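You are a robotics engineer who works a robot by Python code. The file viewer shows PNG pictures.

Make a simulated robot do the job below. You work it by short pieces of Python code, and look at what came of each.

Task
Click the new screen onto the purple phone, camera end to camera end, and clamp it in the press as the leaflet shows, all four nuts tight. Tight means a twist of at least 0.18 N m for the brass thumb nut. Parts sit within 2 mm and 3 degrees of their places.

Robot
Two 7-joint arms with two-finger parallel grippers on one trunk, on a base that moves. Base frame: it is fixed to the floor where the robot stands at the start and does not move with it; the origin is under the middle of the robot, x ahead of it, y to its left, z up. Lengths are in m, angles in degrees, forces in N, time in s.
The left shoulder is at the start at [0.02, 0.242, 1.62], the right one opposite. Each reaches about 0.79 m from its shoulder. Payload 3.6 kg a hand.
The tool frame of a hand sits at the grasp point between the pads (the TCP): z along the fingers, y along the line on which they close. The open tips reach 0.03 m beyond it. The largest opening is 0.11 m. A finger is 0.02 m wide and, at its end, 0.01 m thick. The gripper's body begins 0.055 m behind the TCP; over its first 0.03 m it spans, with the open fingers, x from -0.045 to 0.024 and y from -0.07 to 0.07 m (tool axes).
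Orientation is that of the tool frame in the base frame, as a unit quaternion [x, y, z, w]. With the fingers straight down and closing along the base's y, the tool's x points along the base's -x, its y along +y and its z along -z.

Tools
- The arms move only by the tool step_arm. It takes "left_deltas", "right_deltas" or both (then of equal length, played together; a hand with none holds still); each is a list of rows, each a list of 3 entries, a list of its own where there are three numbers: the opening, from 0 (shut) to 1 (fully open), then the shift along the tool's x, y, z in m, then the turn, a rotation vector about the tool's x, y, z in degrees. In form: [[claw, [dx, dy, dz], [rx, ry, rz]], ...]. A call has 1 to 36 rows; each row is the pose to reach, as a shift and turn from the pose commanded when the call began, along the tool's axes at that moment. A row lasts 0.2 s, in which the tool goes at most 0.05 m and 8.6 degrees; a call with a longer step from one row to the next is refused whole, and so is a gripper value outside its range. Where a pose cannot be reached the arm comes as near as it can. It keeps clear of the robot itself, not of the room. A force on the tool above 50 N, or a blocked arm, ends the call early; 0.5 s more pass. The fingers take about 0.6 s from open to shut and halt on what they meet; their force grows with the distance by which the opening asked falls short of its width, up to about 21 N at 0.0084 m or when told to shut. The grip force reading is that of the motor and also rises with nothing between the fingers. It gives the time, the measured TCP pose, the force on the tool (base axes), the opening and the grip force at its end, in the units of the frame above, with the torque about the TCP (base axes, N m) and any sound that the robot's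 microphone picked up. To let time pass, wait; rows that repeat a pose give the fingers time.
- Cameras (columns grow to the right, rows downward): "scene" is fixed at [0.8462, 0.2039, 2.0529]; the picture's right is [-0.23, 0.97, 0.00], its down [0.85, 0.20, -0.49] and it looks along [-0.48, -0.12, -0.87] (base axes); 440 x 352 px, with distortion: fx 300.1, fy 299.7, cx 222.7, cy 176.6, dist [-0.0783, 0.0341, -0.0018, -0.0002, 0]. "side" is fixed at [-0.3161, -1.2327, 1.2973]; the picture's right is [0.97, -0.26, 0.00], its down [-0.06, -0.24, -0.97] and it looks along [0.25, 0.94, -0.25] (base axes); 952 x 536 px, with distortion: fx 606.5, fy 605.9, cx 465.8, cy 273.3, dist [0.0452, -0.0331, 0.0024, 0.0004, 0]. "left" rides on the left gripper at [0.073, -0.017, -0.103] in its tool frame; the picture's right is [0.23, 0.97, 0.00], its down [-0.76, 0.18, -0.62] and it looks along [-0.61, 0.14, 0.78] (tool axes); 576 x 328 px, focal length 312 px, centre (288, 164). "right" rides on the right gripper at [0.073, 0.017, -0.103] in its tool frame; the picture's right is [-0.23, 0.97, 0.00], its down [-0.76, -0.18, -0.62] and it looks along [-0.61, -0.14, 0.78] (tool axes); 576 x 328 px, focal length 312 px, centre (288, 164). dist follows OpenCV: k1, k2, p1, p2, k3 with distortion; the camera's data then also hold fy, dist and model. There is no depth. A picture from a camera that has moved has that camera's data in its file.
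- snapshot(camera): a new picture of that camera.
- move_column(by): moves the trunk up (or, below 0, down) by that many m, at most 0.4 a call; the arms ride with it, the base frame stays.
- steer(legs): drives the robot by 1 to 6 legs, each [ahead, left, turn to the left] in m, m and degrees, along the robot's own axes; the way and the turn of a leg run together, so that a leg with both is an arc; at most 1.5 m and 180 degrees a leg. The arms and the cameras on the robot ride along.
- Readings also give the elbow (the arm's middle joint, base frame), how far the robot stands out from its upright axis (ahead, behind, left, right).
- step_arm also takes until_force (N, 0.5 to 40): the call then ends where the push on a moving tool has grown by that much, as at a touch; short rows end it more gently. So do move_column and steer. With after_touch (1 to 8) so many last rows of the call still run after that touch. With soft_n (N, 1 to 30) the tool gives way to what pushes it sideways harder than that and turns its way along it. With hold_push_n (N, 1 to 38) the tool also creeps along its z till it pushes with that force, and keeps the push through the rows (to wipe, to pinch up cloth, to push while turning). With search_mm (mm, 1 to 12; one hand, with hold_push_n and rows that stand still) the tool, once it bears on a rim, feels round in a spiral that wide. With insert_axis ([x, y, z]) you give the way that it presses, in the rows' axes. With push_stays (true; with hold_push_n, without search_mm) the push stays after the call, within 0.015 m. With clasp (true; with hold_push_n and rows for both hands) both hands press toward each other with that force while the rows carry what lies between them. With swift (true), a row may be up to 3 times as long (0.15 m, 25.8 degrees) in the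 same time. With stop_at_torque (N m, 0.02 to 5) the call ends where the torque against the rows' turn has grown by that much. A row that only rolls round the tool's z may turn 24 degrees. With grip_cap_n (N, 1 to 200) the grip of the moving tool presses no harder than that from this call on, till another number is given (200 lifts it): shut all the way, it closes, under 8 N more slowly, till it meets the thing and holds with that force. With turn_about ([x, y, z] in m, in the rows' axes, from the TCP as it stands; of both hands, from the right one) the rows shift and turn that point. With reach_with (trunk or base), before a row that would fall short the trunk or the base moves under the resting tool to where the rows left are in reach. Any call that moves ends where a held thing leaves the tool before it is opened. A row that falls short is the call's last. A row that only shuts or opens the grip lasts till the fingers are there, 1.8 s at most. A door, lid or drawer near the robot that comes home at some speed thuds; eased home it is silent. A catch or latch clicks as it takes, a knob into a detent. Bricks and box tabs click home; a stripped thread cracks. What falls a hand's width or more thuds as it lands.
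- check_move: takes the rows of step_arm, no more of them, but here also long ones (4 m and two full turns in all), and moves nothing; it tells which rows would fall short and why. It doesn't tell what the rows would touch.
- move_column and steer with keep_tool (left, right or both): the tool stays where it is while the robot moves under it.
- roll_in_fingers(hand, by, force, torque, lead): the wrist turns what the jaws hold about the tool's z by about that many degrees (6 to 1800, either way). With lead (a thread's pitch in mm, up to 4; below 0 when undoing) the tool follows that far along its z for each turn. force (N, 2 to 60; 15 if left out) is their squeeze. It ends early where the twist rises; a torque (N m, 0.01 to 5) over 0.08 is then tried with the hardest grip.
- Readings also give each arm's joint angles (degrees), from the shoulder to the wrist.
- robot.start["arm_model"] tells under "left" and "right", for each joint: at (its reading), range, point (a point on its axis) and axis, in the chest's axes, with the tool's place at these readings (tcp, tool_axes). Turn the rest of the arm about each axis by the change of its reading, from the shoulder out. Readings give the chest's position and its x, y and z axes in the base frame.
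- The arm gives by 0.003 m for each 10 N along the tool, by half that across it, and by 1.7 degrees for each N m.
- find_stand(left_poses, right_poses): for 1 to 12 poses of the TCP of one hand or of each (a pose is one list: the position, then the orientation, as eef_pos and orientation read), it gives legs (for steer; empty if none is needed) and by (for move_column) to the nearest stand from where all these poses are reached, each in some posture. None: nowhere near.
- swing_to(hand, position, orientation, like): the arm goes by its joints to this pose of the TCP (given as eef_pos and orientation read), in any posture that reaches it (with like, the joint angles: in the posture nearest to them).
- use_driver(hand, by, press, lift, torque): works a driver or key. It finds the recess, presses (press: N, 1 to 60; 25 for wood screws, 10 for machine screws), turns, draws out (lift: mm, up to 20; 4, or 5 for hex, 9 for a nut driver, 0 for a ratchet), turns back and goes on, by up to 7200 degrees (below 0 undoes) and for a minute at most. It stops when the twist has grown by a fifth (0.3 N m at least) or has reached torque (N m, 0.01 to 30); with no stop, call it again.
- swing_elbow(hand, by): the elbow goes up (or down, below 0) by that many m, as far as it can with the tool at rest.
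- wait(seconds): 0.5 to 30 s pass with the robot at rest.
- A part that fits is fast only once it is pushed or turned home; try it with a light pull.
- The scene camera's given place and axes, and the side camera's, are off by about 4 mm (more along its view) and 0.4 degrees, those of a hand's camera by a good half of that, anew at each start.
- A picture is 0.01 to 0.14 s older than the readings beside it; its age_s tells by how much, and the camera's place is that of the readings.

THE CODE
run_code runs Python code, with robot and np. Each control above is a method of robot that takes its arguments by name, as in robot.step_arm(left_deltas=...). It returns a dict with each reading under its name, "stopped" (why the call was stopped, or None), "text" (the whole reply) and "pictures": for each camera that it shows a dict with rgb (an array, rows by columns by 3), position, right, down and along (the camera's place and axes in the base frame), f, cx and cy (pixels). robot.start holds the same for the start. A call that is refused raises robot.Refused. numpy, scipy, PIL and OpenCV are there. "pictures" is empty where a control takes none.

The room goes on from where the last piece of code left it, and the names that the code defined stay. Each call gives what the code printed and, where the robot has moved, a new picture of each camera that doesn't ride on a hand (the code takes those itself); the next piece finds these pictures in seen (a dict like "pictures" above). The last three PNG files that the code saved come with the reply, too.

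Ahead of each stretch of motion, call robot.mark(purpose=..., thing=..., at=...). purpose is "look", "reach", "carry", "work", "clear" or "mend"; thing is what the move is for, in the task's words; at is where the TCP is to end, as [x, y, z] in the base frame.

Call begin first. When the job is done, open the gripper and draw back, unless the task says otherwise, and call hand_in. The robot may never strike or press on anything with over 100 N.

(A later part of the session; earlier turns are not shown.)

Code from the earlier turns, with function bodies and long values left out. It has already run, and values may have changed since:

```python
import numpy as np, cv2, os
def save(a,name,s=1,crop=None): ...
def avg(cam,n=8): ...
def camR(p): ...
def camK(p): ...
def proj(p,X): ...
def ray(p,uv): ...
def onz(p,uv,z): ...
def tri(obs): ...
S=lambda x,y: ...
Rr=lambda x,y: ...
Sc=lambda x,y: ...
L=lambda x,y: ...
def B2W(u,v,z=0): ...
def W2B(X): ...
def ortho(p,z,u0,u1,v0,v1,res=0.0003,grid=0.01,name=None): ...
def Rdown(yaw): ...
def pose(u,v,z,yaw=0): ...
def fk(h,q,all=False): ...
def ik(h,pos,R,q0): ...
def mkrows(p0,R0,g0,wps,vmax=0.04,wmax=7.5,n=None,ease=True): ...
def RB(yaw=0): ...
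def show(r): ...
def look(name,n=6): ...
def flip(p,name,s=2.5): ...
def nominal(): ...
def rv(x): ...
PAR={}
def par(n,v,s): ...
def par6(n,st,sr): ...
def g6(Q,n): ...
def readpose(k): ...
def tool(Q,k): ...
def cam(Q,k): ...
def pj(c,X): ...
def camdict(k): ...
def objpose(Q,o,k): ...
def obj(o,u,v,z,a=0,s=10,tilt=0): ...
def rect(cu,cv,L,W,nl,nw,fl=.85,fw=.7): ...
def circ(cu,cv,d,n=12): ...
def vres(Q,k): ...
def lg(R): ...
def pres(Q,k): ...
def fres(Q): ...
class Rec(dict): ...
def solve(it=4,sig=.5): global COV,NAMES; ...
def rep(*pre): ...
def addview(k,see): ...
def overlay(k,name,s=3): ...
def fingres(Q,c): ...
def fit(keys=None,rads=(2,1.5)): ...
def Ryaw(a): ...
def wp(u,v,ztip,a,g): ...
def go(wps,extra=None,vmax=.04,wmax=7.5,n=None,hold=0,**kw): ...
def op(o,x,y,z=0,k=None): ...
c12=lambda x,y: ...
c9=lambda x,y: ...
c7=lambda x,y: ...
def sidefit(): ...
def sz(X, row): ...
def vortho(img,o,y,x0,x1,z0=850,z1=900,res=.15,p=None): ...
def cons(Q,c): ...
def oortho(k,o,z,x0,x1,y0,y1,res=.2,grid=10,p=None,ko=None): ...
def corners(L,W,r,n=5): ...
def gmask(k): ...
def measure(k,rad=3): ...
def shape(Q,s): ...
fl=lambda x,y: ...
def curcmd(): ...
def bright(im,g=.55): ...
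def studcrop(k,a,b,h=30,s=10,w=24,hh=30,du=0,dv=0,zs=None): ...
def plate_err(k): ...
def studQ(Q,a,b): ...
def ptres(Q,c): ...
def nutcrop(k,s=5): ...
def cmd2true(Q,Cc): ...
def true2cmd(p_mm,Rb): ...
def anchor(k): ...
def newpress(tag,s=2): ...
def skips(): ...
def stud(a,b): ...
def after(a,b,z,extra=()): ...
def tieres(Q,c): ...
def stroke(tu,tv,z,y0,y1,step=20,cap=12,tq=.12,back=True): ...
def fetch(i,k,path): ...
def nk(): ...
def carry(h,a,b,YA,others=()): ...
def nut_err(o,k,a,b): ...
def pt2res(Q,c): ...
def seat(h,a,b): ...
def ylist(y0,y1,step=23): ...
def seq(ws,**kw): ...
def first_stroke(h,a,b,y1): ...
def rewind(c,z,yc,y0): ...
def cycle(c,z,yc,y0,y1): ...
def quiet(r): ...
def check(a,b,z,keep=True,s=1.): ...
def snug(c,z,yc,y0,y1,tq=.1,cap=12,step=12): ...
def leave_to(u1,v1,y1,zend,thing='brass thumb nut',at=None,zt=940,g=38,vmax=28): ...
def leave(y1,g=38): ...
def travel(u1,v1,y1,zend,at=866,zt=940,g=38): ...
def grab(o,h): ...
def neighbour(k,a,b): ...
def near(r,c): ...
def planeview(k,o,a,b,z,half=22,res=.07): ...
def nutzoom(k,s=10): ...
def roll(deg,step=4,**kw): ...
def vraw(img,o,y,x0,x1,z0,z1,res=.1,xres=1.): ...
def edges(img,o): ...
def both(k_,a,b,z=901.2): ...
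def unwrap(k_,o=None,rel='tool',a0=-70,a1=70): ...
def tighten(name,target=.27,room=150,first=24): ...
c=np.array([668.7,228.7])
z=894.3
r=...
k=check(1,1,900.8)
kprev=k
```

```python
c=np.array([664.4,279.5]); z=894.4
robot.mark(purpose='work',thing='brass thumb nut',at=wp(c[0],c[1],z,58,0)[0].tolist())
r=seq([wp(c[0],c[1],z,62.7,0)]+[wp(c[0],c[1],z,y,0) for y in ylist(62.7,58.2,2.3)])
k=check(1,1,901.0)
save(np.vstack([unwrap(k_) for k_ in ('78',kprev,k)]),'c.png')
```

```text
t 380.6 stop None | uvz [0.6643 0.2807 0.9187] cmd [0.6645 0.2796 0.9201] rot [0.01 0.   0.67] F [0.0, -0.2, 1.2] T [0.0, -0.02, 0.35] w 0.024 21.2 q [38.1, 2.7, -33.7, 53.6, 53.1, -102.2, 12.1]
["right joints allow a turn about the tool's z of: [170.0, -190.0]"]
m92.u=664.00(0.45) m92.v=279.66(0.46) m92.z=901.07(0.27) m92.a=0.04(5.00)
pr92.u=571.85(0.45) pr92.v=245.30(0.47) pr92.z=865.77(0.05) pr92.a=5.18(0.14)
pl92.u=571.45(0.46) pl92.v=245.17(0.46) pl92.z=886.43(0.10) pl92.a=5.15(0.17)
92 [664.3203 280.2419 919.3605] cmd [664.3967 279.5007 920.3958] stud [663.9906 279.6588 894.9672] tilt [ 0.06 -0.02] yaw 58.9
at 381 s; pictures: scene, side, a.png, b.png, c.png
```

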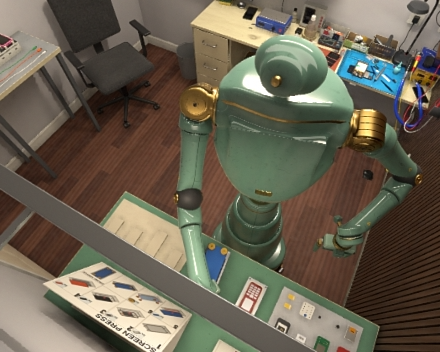

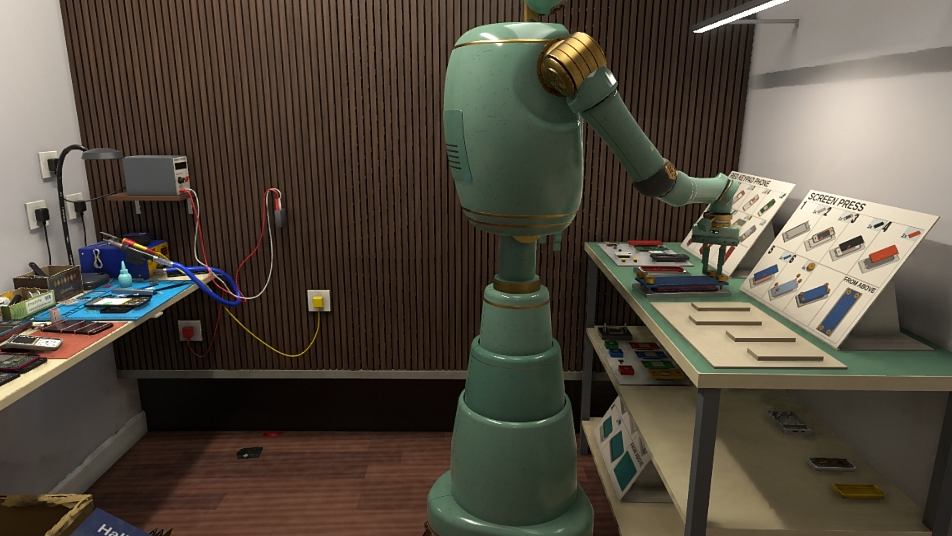

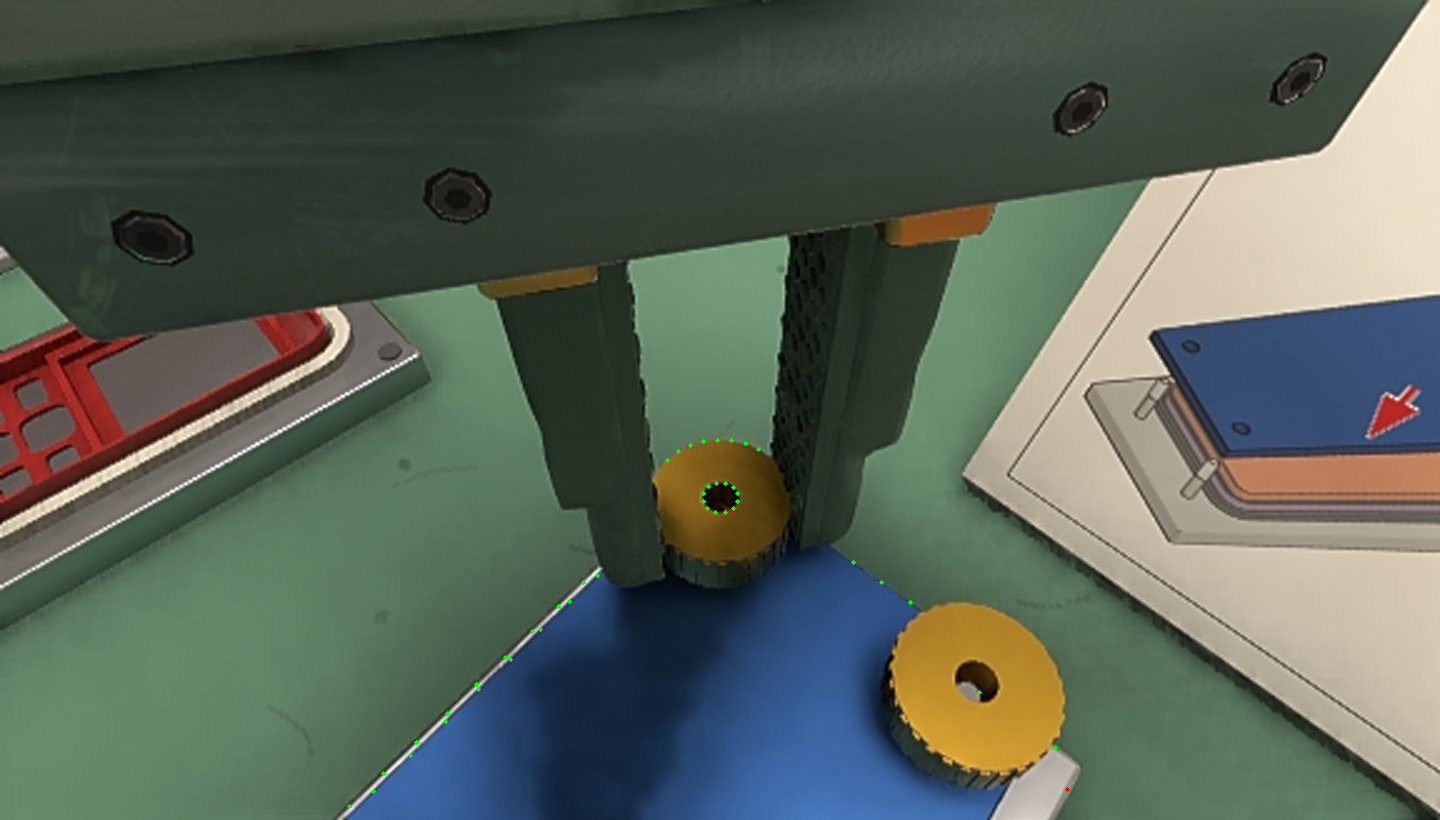

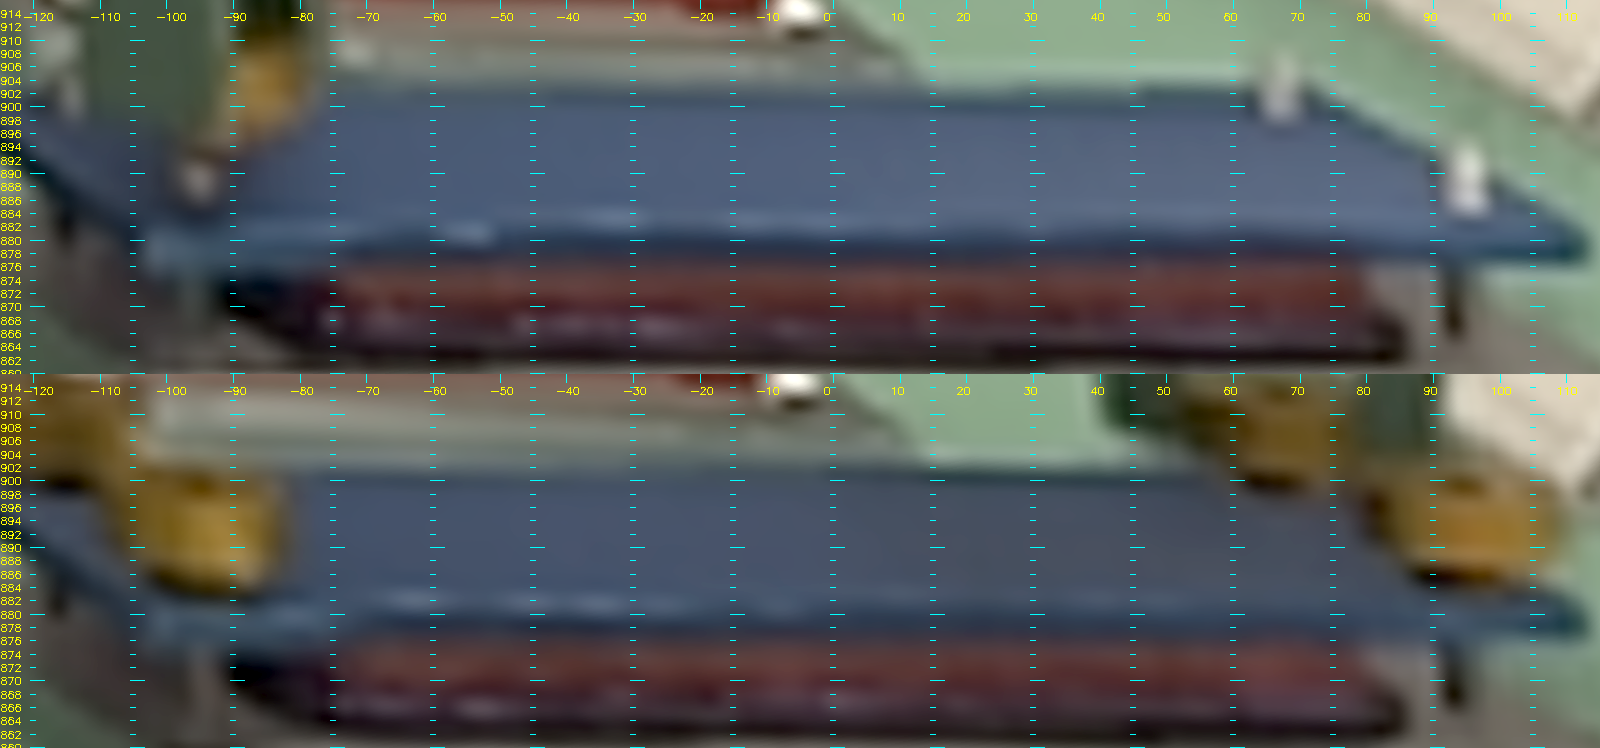

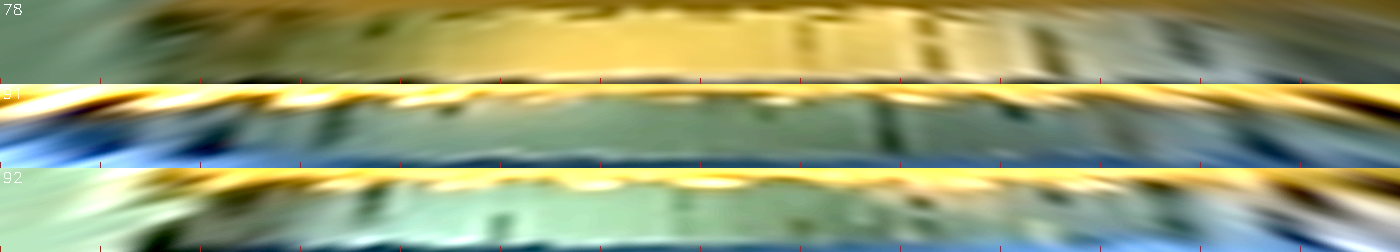

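```python
r=leave(161)
if r['stopped'] is None:
    r=travel(480.4,211.0,161,894.3,at=894.3)
k=check(-1,-1,901.0); kprev=k
```

```text
t 382.0 stop None | uvz [0.664  0.2804 0.9434] cmd [0.6645 0.2796 0.9437] rot [-0.09 -0.05  0.23] F [0.7, 0.2, -0.6] T [-0.03, -0.01, 0.02] w 0.0388 0.0 q [38.0, 4.2, -34.0, 59.6, 57.4, -108.8, 4.3]
["right joints allow a turn about the tool's z of: [180.0, -180.0]"]
t 385.3 stop None | uvz [0.4812 0.2108 0.9203] cmd [0.4805 0.2111 0.92  ] rot [-0.24 -0.04  0.21] F [0.5, -0.2, 0.1] T [0.03, -0.01, 0.02] w 0.0388 0.1 q [14.5, 28.2, -50.3, 106.2, 64.8, -112.8, -58.2]
["right joints allow a turn about the tool's z of: [150.0, -120.0]"]
m93.u=479.77(0.27) m93.v=210.93(0.21) m93.z=901.38(0.34) m93.a=-0.00(5.00)
pr93.u=571.88(0.28) pr93.v=245.40(0.31) pr93.z=865.75(0.05) pr93.a=5.23(0.16)
pl93.u=571.60(0.29) pl93.v=245.38(0.35) pl93.z=886.45(0.10) pl93.a=5.38(0.16)
93 [480.1458 210.9998 920.5313] cmd [480.3995 210.9973 920.2932] stud [479.7731 210.9531 894.9525] tilt [ 0.12 -0.22] yaw 161.2
at 385 s; pictures: scene, side, a.png, b.png
```

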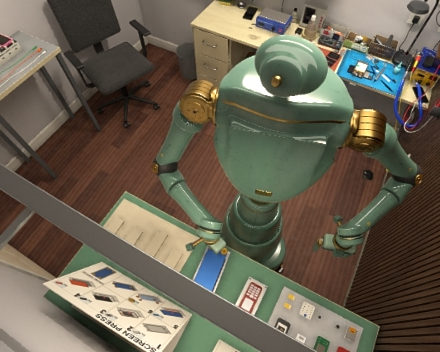

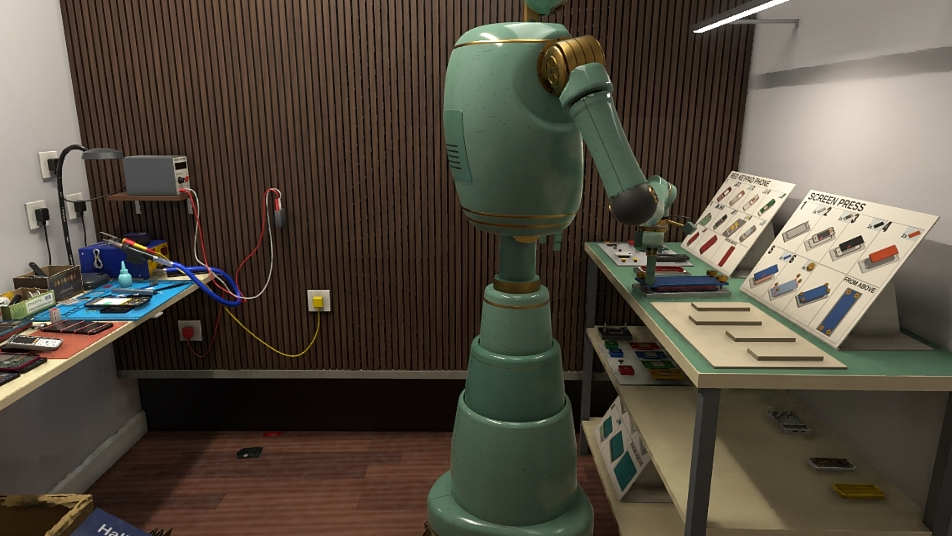

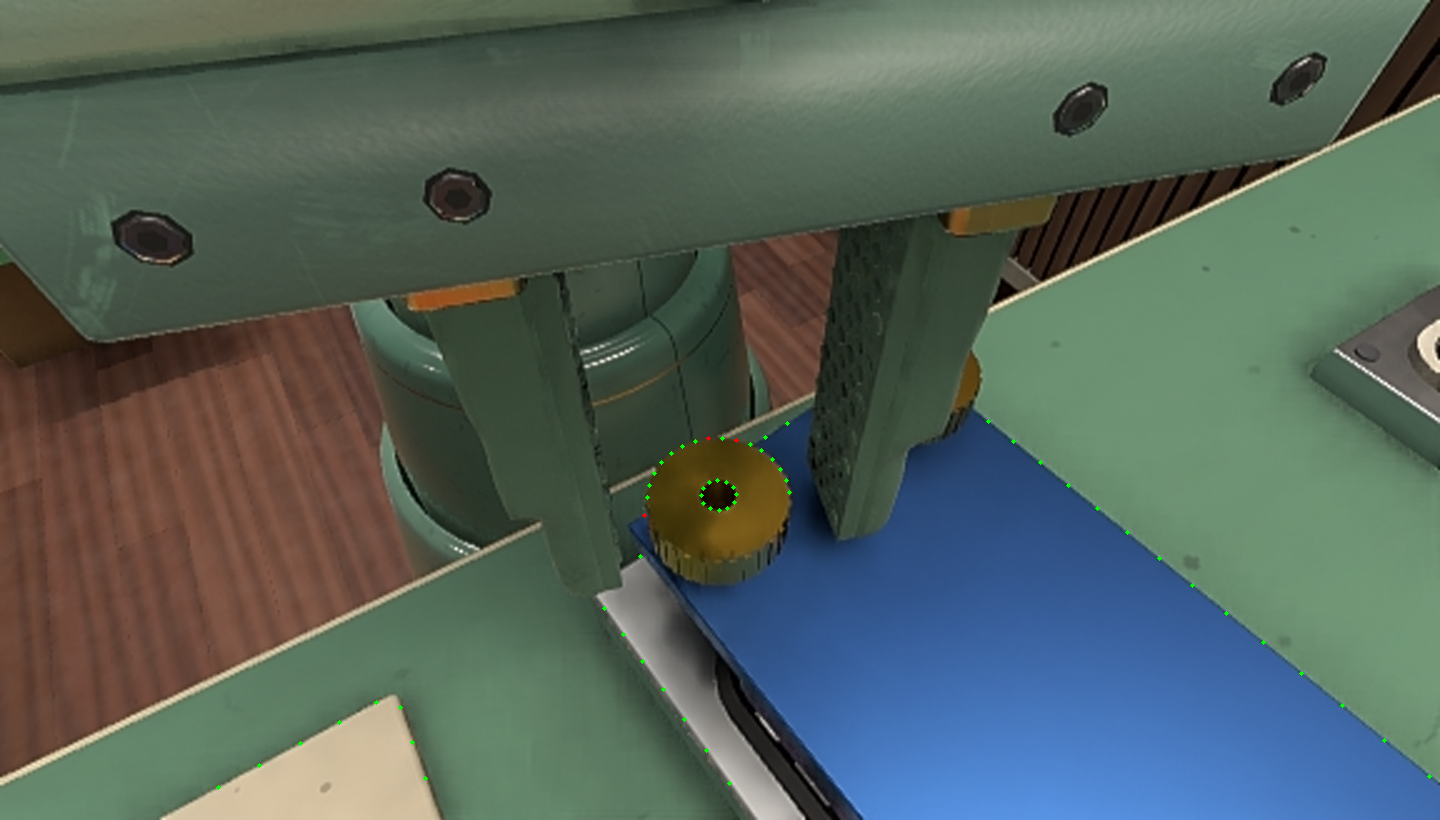

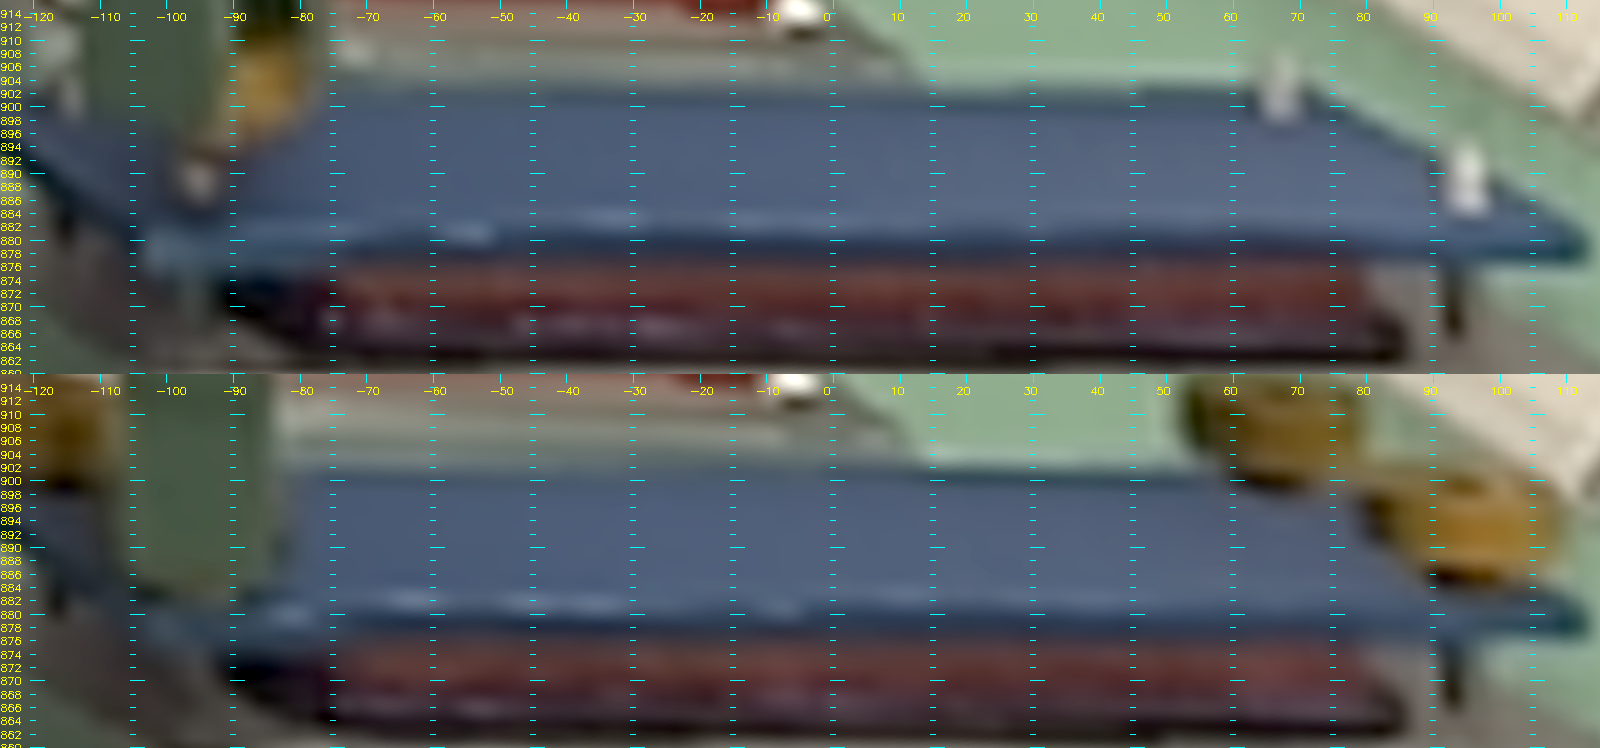

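```python
c=np.array([480.2,211.0]); z=894.3
robot.mark(purpose='work',thing='brass thumb nut',at=wp(c[0],c[1],z,156,0)[0].tolist())
r=seq([wp(c[0],c[1],z,161,0)]+[wp(c[0],c[1],z,y,0) for y in ylist(161,156.5,2.3)])
k=check(-1,-1,901.0)
save(np.vstack([unwrap(k_) for k_ in ('83',kprev,k)]),'c.png')
```

```text
t 386.4 stop None | uvz [0.4811 0.2108 0.92  ] cmd [0.4803 0.2111 0.92  ] rot [-0.31  0.11  0.72] F [0.2, -1.3, 0.6] T [-0.06, 0.01, 0.32] w 0.0243 20.7 q [13.5, 27.3, -48.8, 106.1, 64.4, -114.1, -54.8]
["right joints allow a turn about the tool's z of: [150.0, -130.0]"]
m94.u=479.69(0.29) m94.v=211.02(0.21) m94.z=901.17(0.39) m94.a=0.00(5.00)
pr94.u=571.81(0.30) pr94.v=245.44(0.32) pr94.z=865.77(0.05) pr94.a=5.22(0.17)
pl94.u=571.58(0.32) pl94.v=245.46(0.36) pl94.z=886.46(0.10) pl94.a=5.36(0.16)
94 [480.088  210.8282 920.3342] cmd [480.2016 211.0002 920.2905] stud [479.6926 211.021  894.9671] tilt [ 0.06 -0.32] yaw 157.3
at 386 s; pictures: scene, side, a.png, b.png, c.png
```

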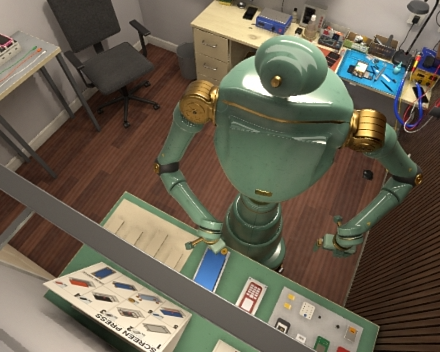

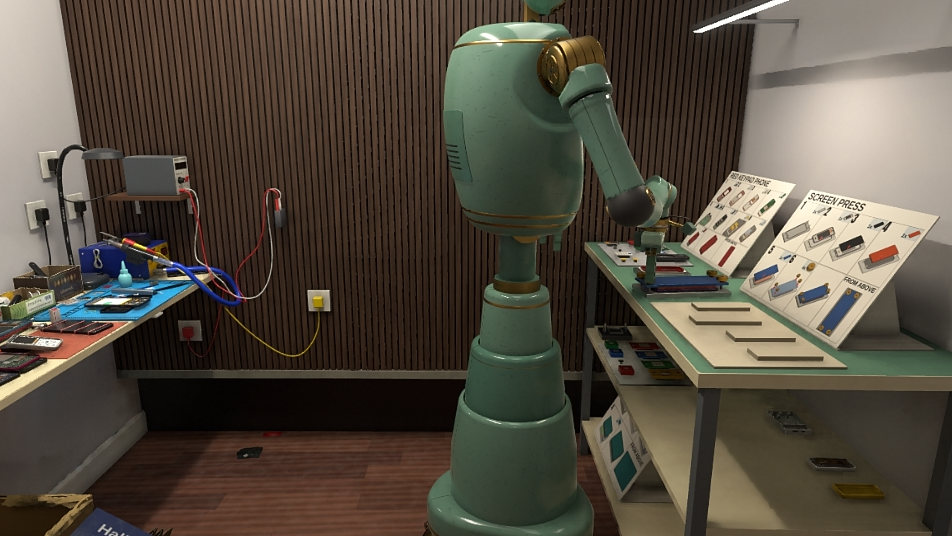

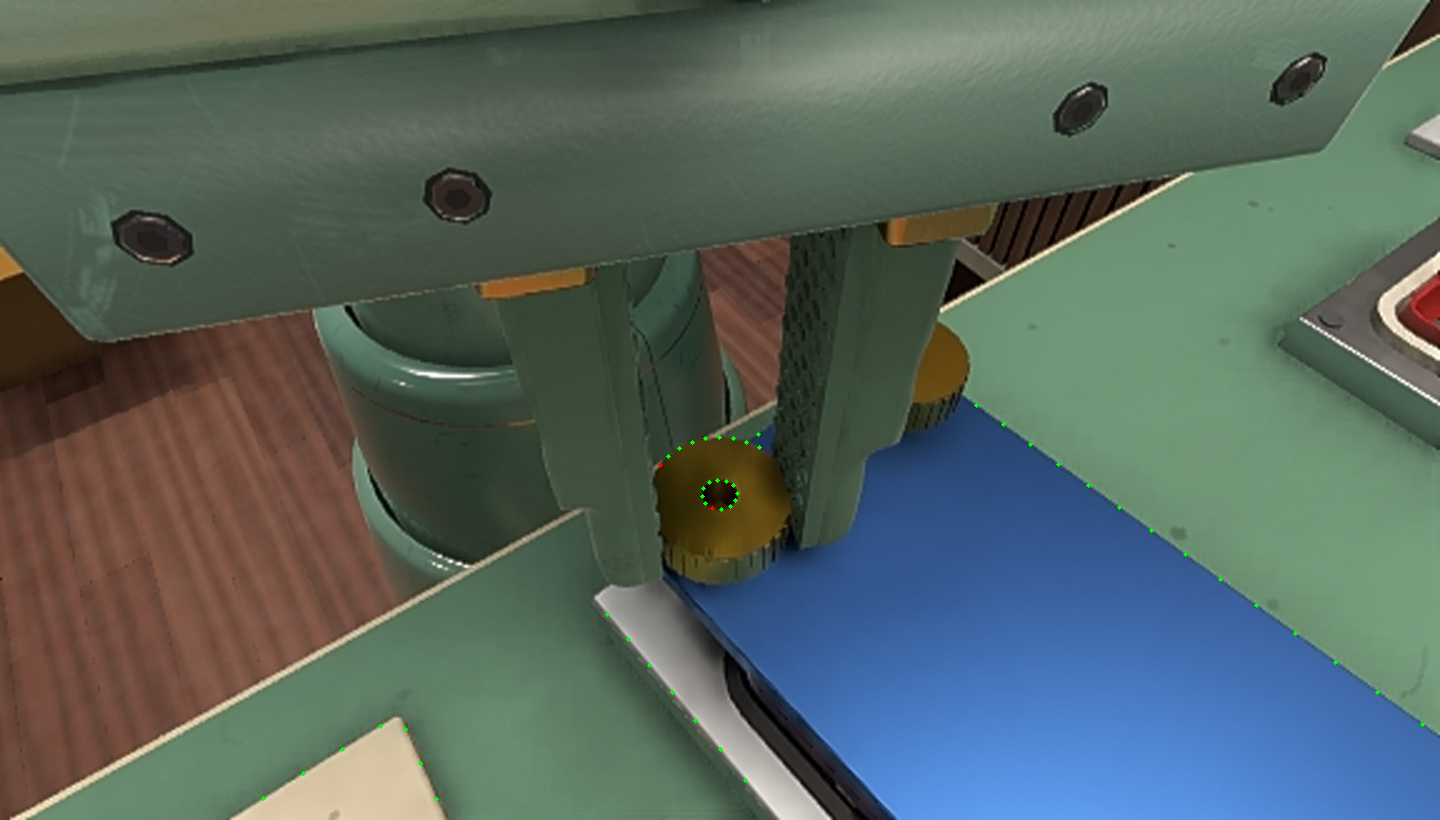

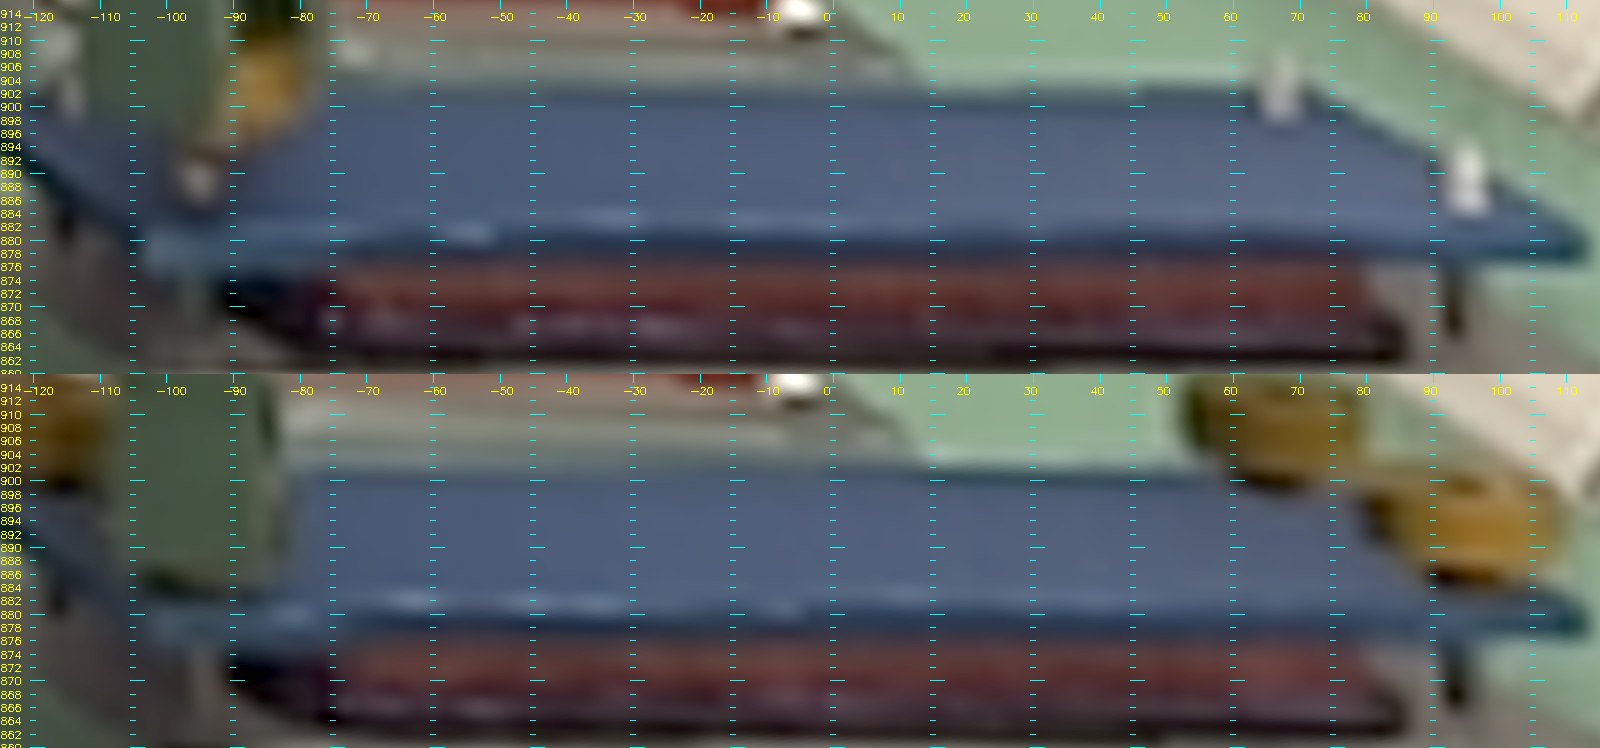

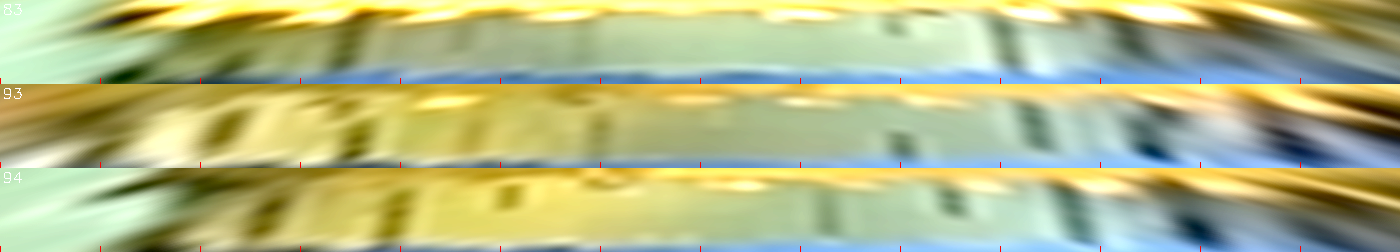

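```python
r=leave(151)
if r['stopped'] is None:
    r=travel(475.3,262.6,151,894.3,at=894.3,zt=925)
k=check(-1,1,901.0); kprev=k
p_=tool(PAR,k)[0]; c=stud(-1,1)
if r['stopped'] is None and np.linalg.norm(p_[:2]-c[:2])<2:
    c=np.array([475.3,262.6])+.5*(c[:2]-p_[:2]); z=894.3
    robot.mark(purpose='work',thing='brass thumb nut',at=wp(c[0],c[1],z,146,0)[0].tolist())
    r=seq([wp(c[0],c[1],z,151,0)]+[wp(c[0],c[1],z,y,0) for y in ylist(151,146.5,2.3)])
    k=check(-1,1,901.0)
    save(np.vstack([unwrap(k_) for k_ in ('87',kprev,k)]),'c.png')
```

```text
t 387.9 stop None | uvz [0.4808 0.2111 0.9435] cmd [0.4803 0.2111 0.9437] rot [-0.09  0.04 -0.16] F [-0.4, -0.5, 0.1] T [-0.01, -0.04, 0.02] w 0.0393 0.1 q [14.1, 28.0, -47.4, 110.3, 69.3, -120.0, -47.7]
["right joints allow a turn about the tool's z of: [150.0, -130.0]"]
t 389.8 stop None | uvz [0.4762 0.2619 0.9192] cmd [0.4754 0.2627 0.92  ] rot [-0.05  0.15  0.02] F [1.2, 0.2, 0.1] T [0.01, -0.02, -0.02] w 0.0393 0.0 q [16.2, 19.0, -51.2, 100.8, 62.7, -117.0, -45.4]
["right joints allow a turn about the tool's z of: [120.0, -140.0]"]
m95.u=474.77(0.45) m95.v=262.06(0.46) m95.z=901.63(0.32) m95.a=-0.11(5.00)
pr95.u=571.62(0.46) pr95.v=245.09(0.46) pr95.z=865.77(0.05) pr95.a=5.36(0.13)
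pl95.u=571.26(0.46) pl95.v=245.23(0.46) pl95.z=886.50(0.10) pl95.a=5.43(0.15)
95 [474.8363 262.2174 919.3461] cmd [475.3002 262.5988 920.302 ] stud [474.7579 262.0262 894.9744] tilt [-0.08 -0.07] yaw 150.9
t 391.0 stop None | uvz [0.4748 0.2623 0.9191] cmd [0.4753 0.2626 0.92  ] rot [0.   0.26 0.93] F [0.2, 1.1, 0.0] T [0.04, -0.02, 0.39] w 0.0235 20.9 q [15.7, 18.6, -50.6, 100.7, 62.3, -117.2, -42.2]
["right joints allow a turn about the tool's z of: [110.0, -140.0]"]
m96.u=474.97(0.47) m96.v=261.90(0.48) m96.z=901.39(0.42) m96.a=0.00(5.00)
pr96.u=571.84(0.47) pr96.v=245.04(0.47) pr96.z=865.79(0.05) pr96.a=5.41(0.16)
pl96.u=571.52(0.46) pl96.v=244.96(0.46) pl96.z=886.48(0.10) pl96.a=5.48(0.16)
96 [474.7119 262.2583 918.7773] cmd [475.2595 262.5029 920.3011] stud [474.9605 261.8887 894.9862] tilt [-0.21 -0.08] yaw 147.4
at 391 s; pictures: scene, side, a.png, b.png, c.png
```

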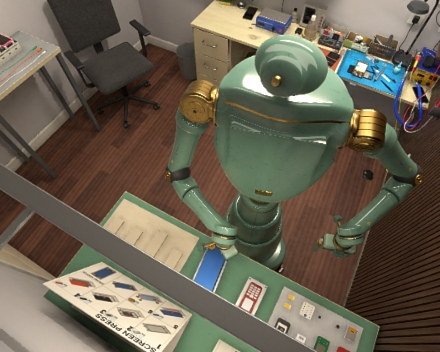

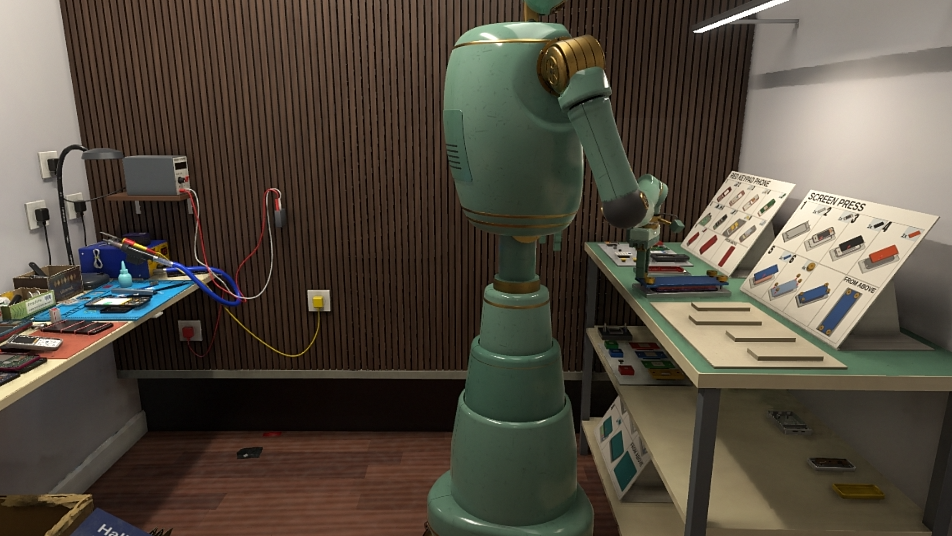

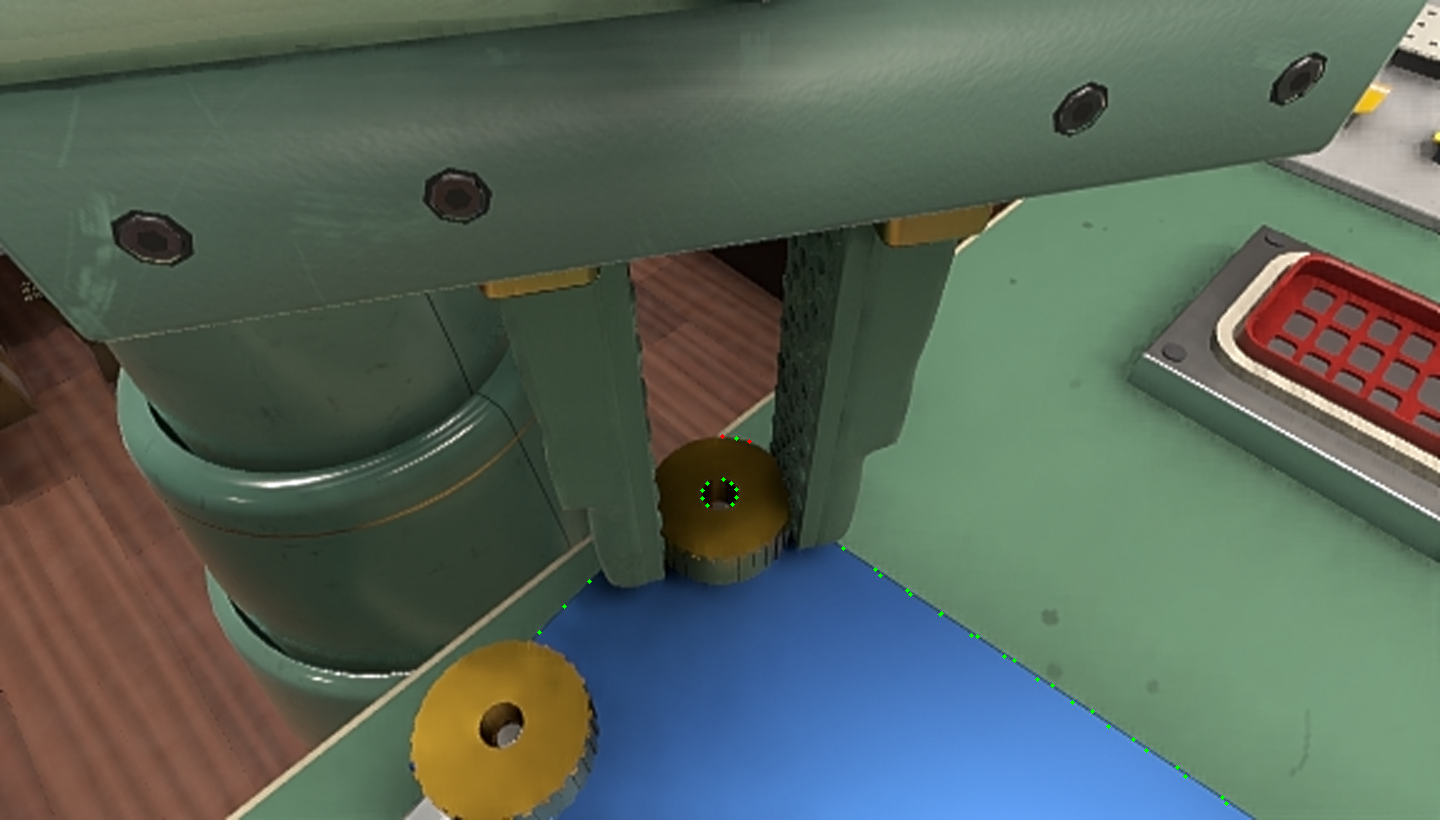

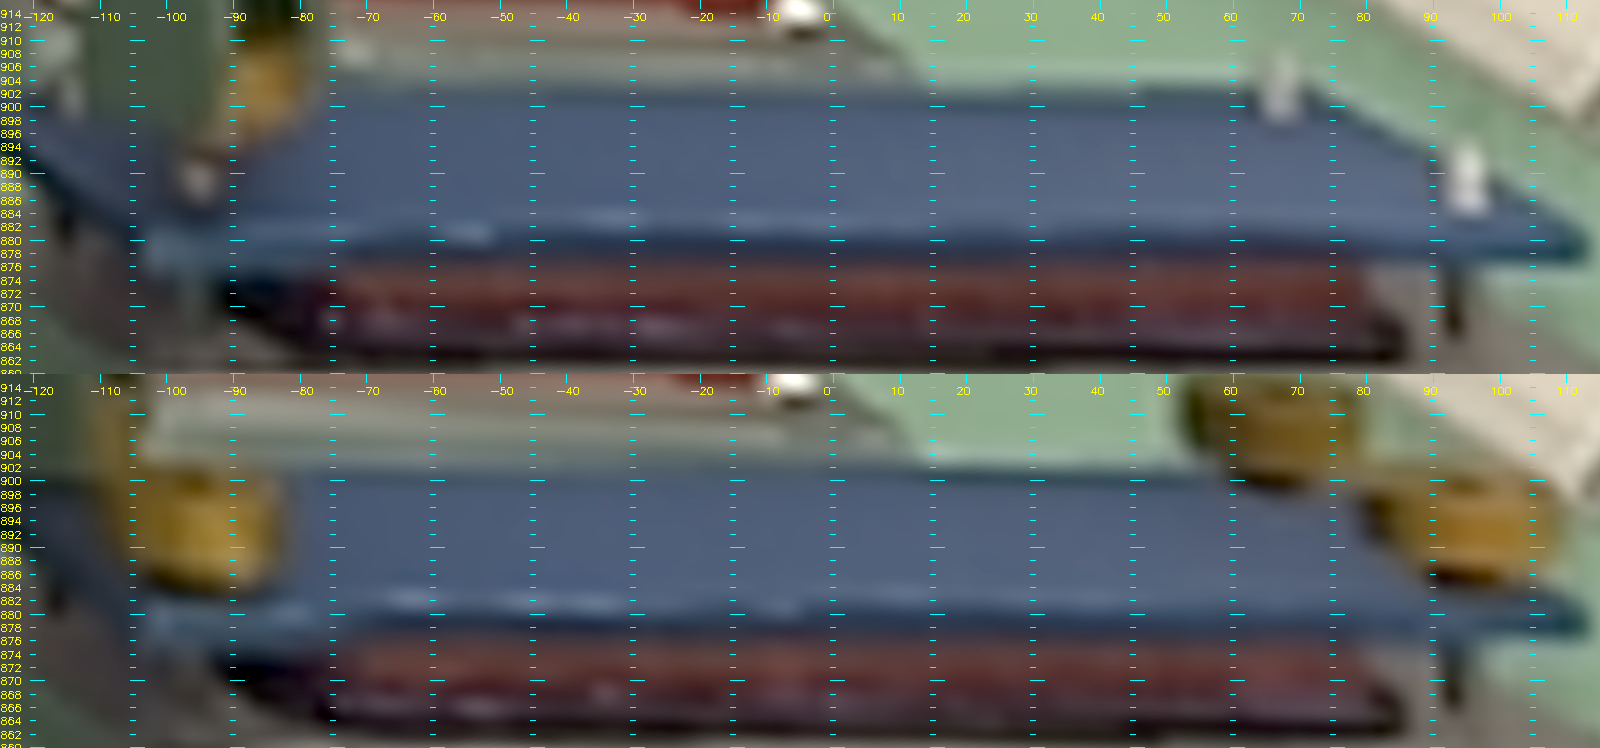

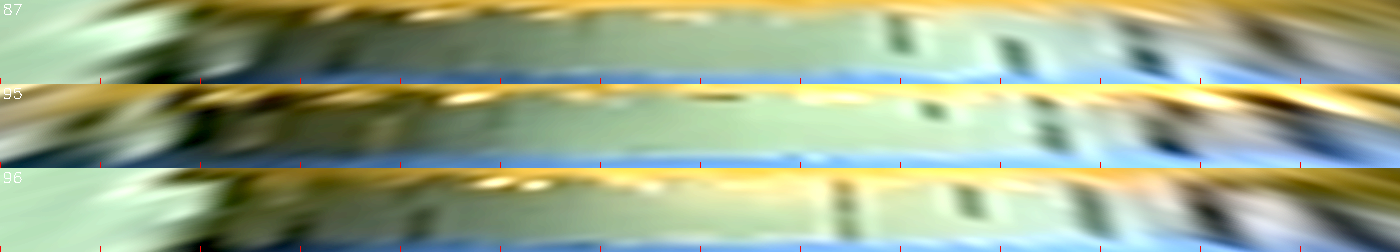

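```python
r=leave(128)
if r['stopped'] is None:
    r=travel(668.4,227.9,128,894.3,at=894.3)
k=check(1,-1,901.0); kprev=k
p_=tool(PAR,k)[0]; c=stud(1,-1)
if r['stopped'] is None and np.linalg.norm(p_[:2]-c[:2])<2.5:
    c=np.array([668.4,227.9])+.5*(c[:2]-p_[:2]); z=894.3
    robot.mark(purpose='work',thing='brass thumb nut',at=wp(c[0],c[1],z,123,0)[0].tolist())
    r=seq([wp(c[0],c[1],z,128,0)]+[wp(c[0],c[1],z,y,0) for y in ylist(128,123.5,2.3)])
    k=check(1,-1,901.0)
    save(np.vstack([unwrap(k_) for k_ in ('90',kprev,k)]),'c.png')
```

```text
t 392.7 stop None | uvz [0.4759 0.2626 0.9443] cmd [0.4753 0.2626 0.9437] rot [0.12 0.2  0.18] F [-0.9, -0.2, 0.3] T [0.0, 0.01, 0.01] w 0.0385 0.0 q [15.1, 17.7, -47.6, 105.1, 66.7, -125.5, -29.6]
["right joints allow a turn about the tool's z of: [100.0, -150.0]"]
t 395.6 stop None | uvz [0.6695 0.2286 0.9187] cmd [0.6685 0.228  0.92  ] rot [0.08 0.1  0.03] F [0.5, 0.6, -0.5] T [-0.03, -0.02, 0.02] w 0.0385 0.1 q [36.9, 12.6, -39.1, 60.8, 62.4, -102.3, -56.2]
["right joints allow a turn about the tool's z of: [240.0, -120.0]"]
m97.u=669.25(0.43) m97.v=227.97(0.26) m97.z=901.56(0.31) m97.a=-0.00(5.00)
pr97.u=572.45(0.44) pr97.v=245.08(0.21) pr97.z=865.78(0.05) pr97.a=5.26(0.10)
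pl97.u=572.12(0.49) pl97.v=245.06(0.33) pl97.z=886.48(0.10) pl97.a=5.25(0.16)
97 [668.5385 228.3883 920.1035] cmd [668.4005 227.8985 920.294 ] stud [669.2836 227.9767 894.9842] tilt [-0.12  0.05] yaw 128.0
t 396.9 stop None | uvz [0.6698 0.2286 0.9187] cmd [0.6689 0.2278 0.92  ] rot [0.01 0.   0.65] F [1.2, -0.2, 0.6] T [0.0, -0.12, 0.36] w 0.0237 20.8 q [36.7, 12.4, -38.5, 60.8, 61.9, -102.5, -52.3]
["right joints allow a turn about the tool's z of: [240.0, -120.0]"]
m98.u=669.22(0.43) m98.v=228.05(0.46) m98.z=901.17(0.37) m98.a=-0.01(5.00)
pr98.u=572.41(0.44) pr98.v=245.12(0.45) pr98.z=865.79(0.05) pr98.a=5.29(0.11)
pl98.u=572.13(0.49) pl98.v=245.21(0.49) pl98.z=886.51(0.10) pl98.a=5.29(0.17)
98 [668.8563 228.5558 919.4769] cmd [668.7713 227.6941 920.2965] stud [669.2527 228.0627 894.9897] tilt [-0.05 -0.02] yaw 124.0
at 397 s; pictures: scene, side, a.png, b.png, c.png
```

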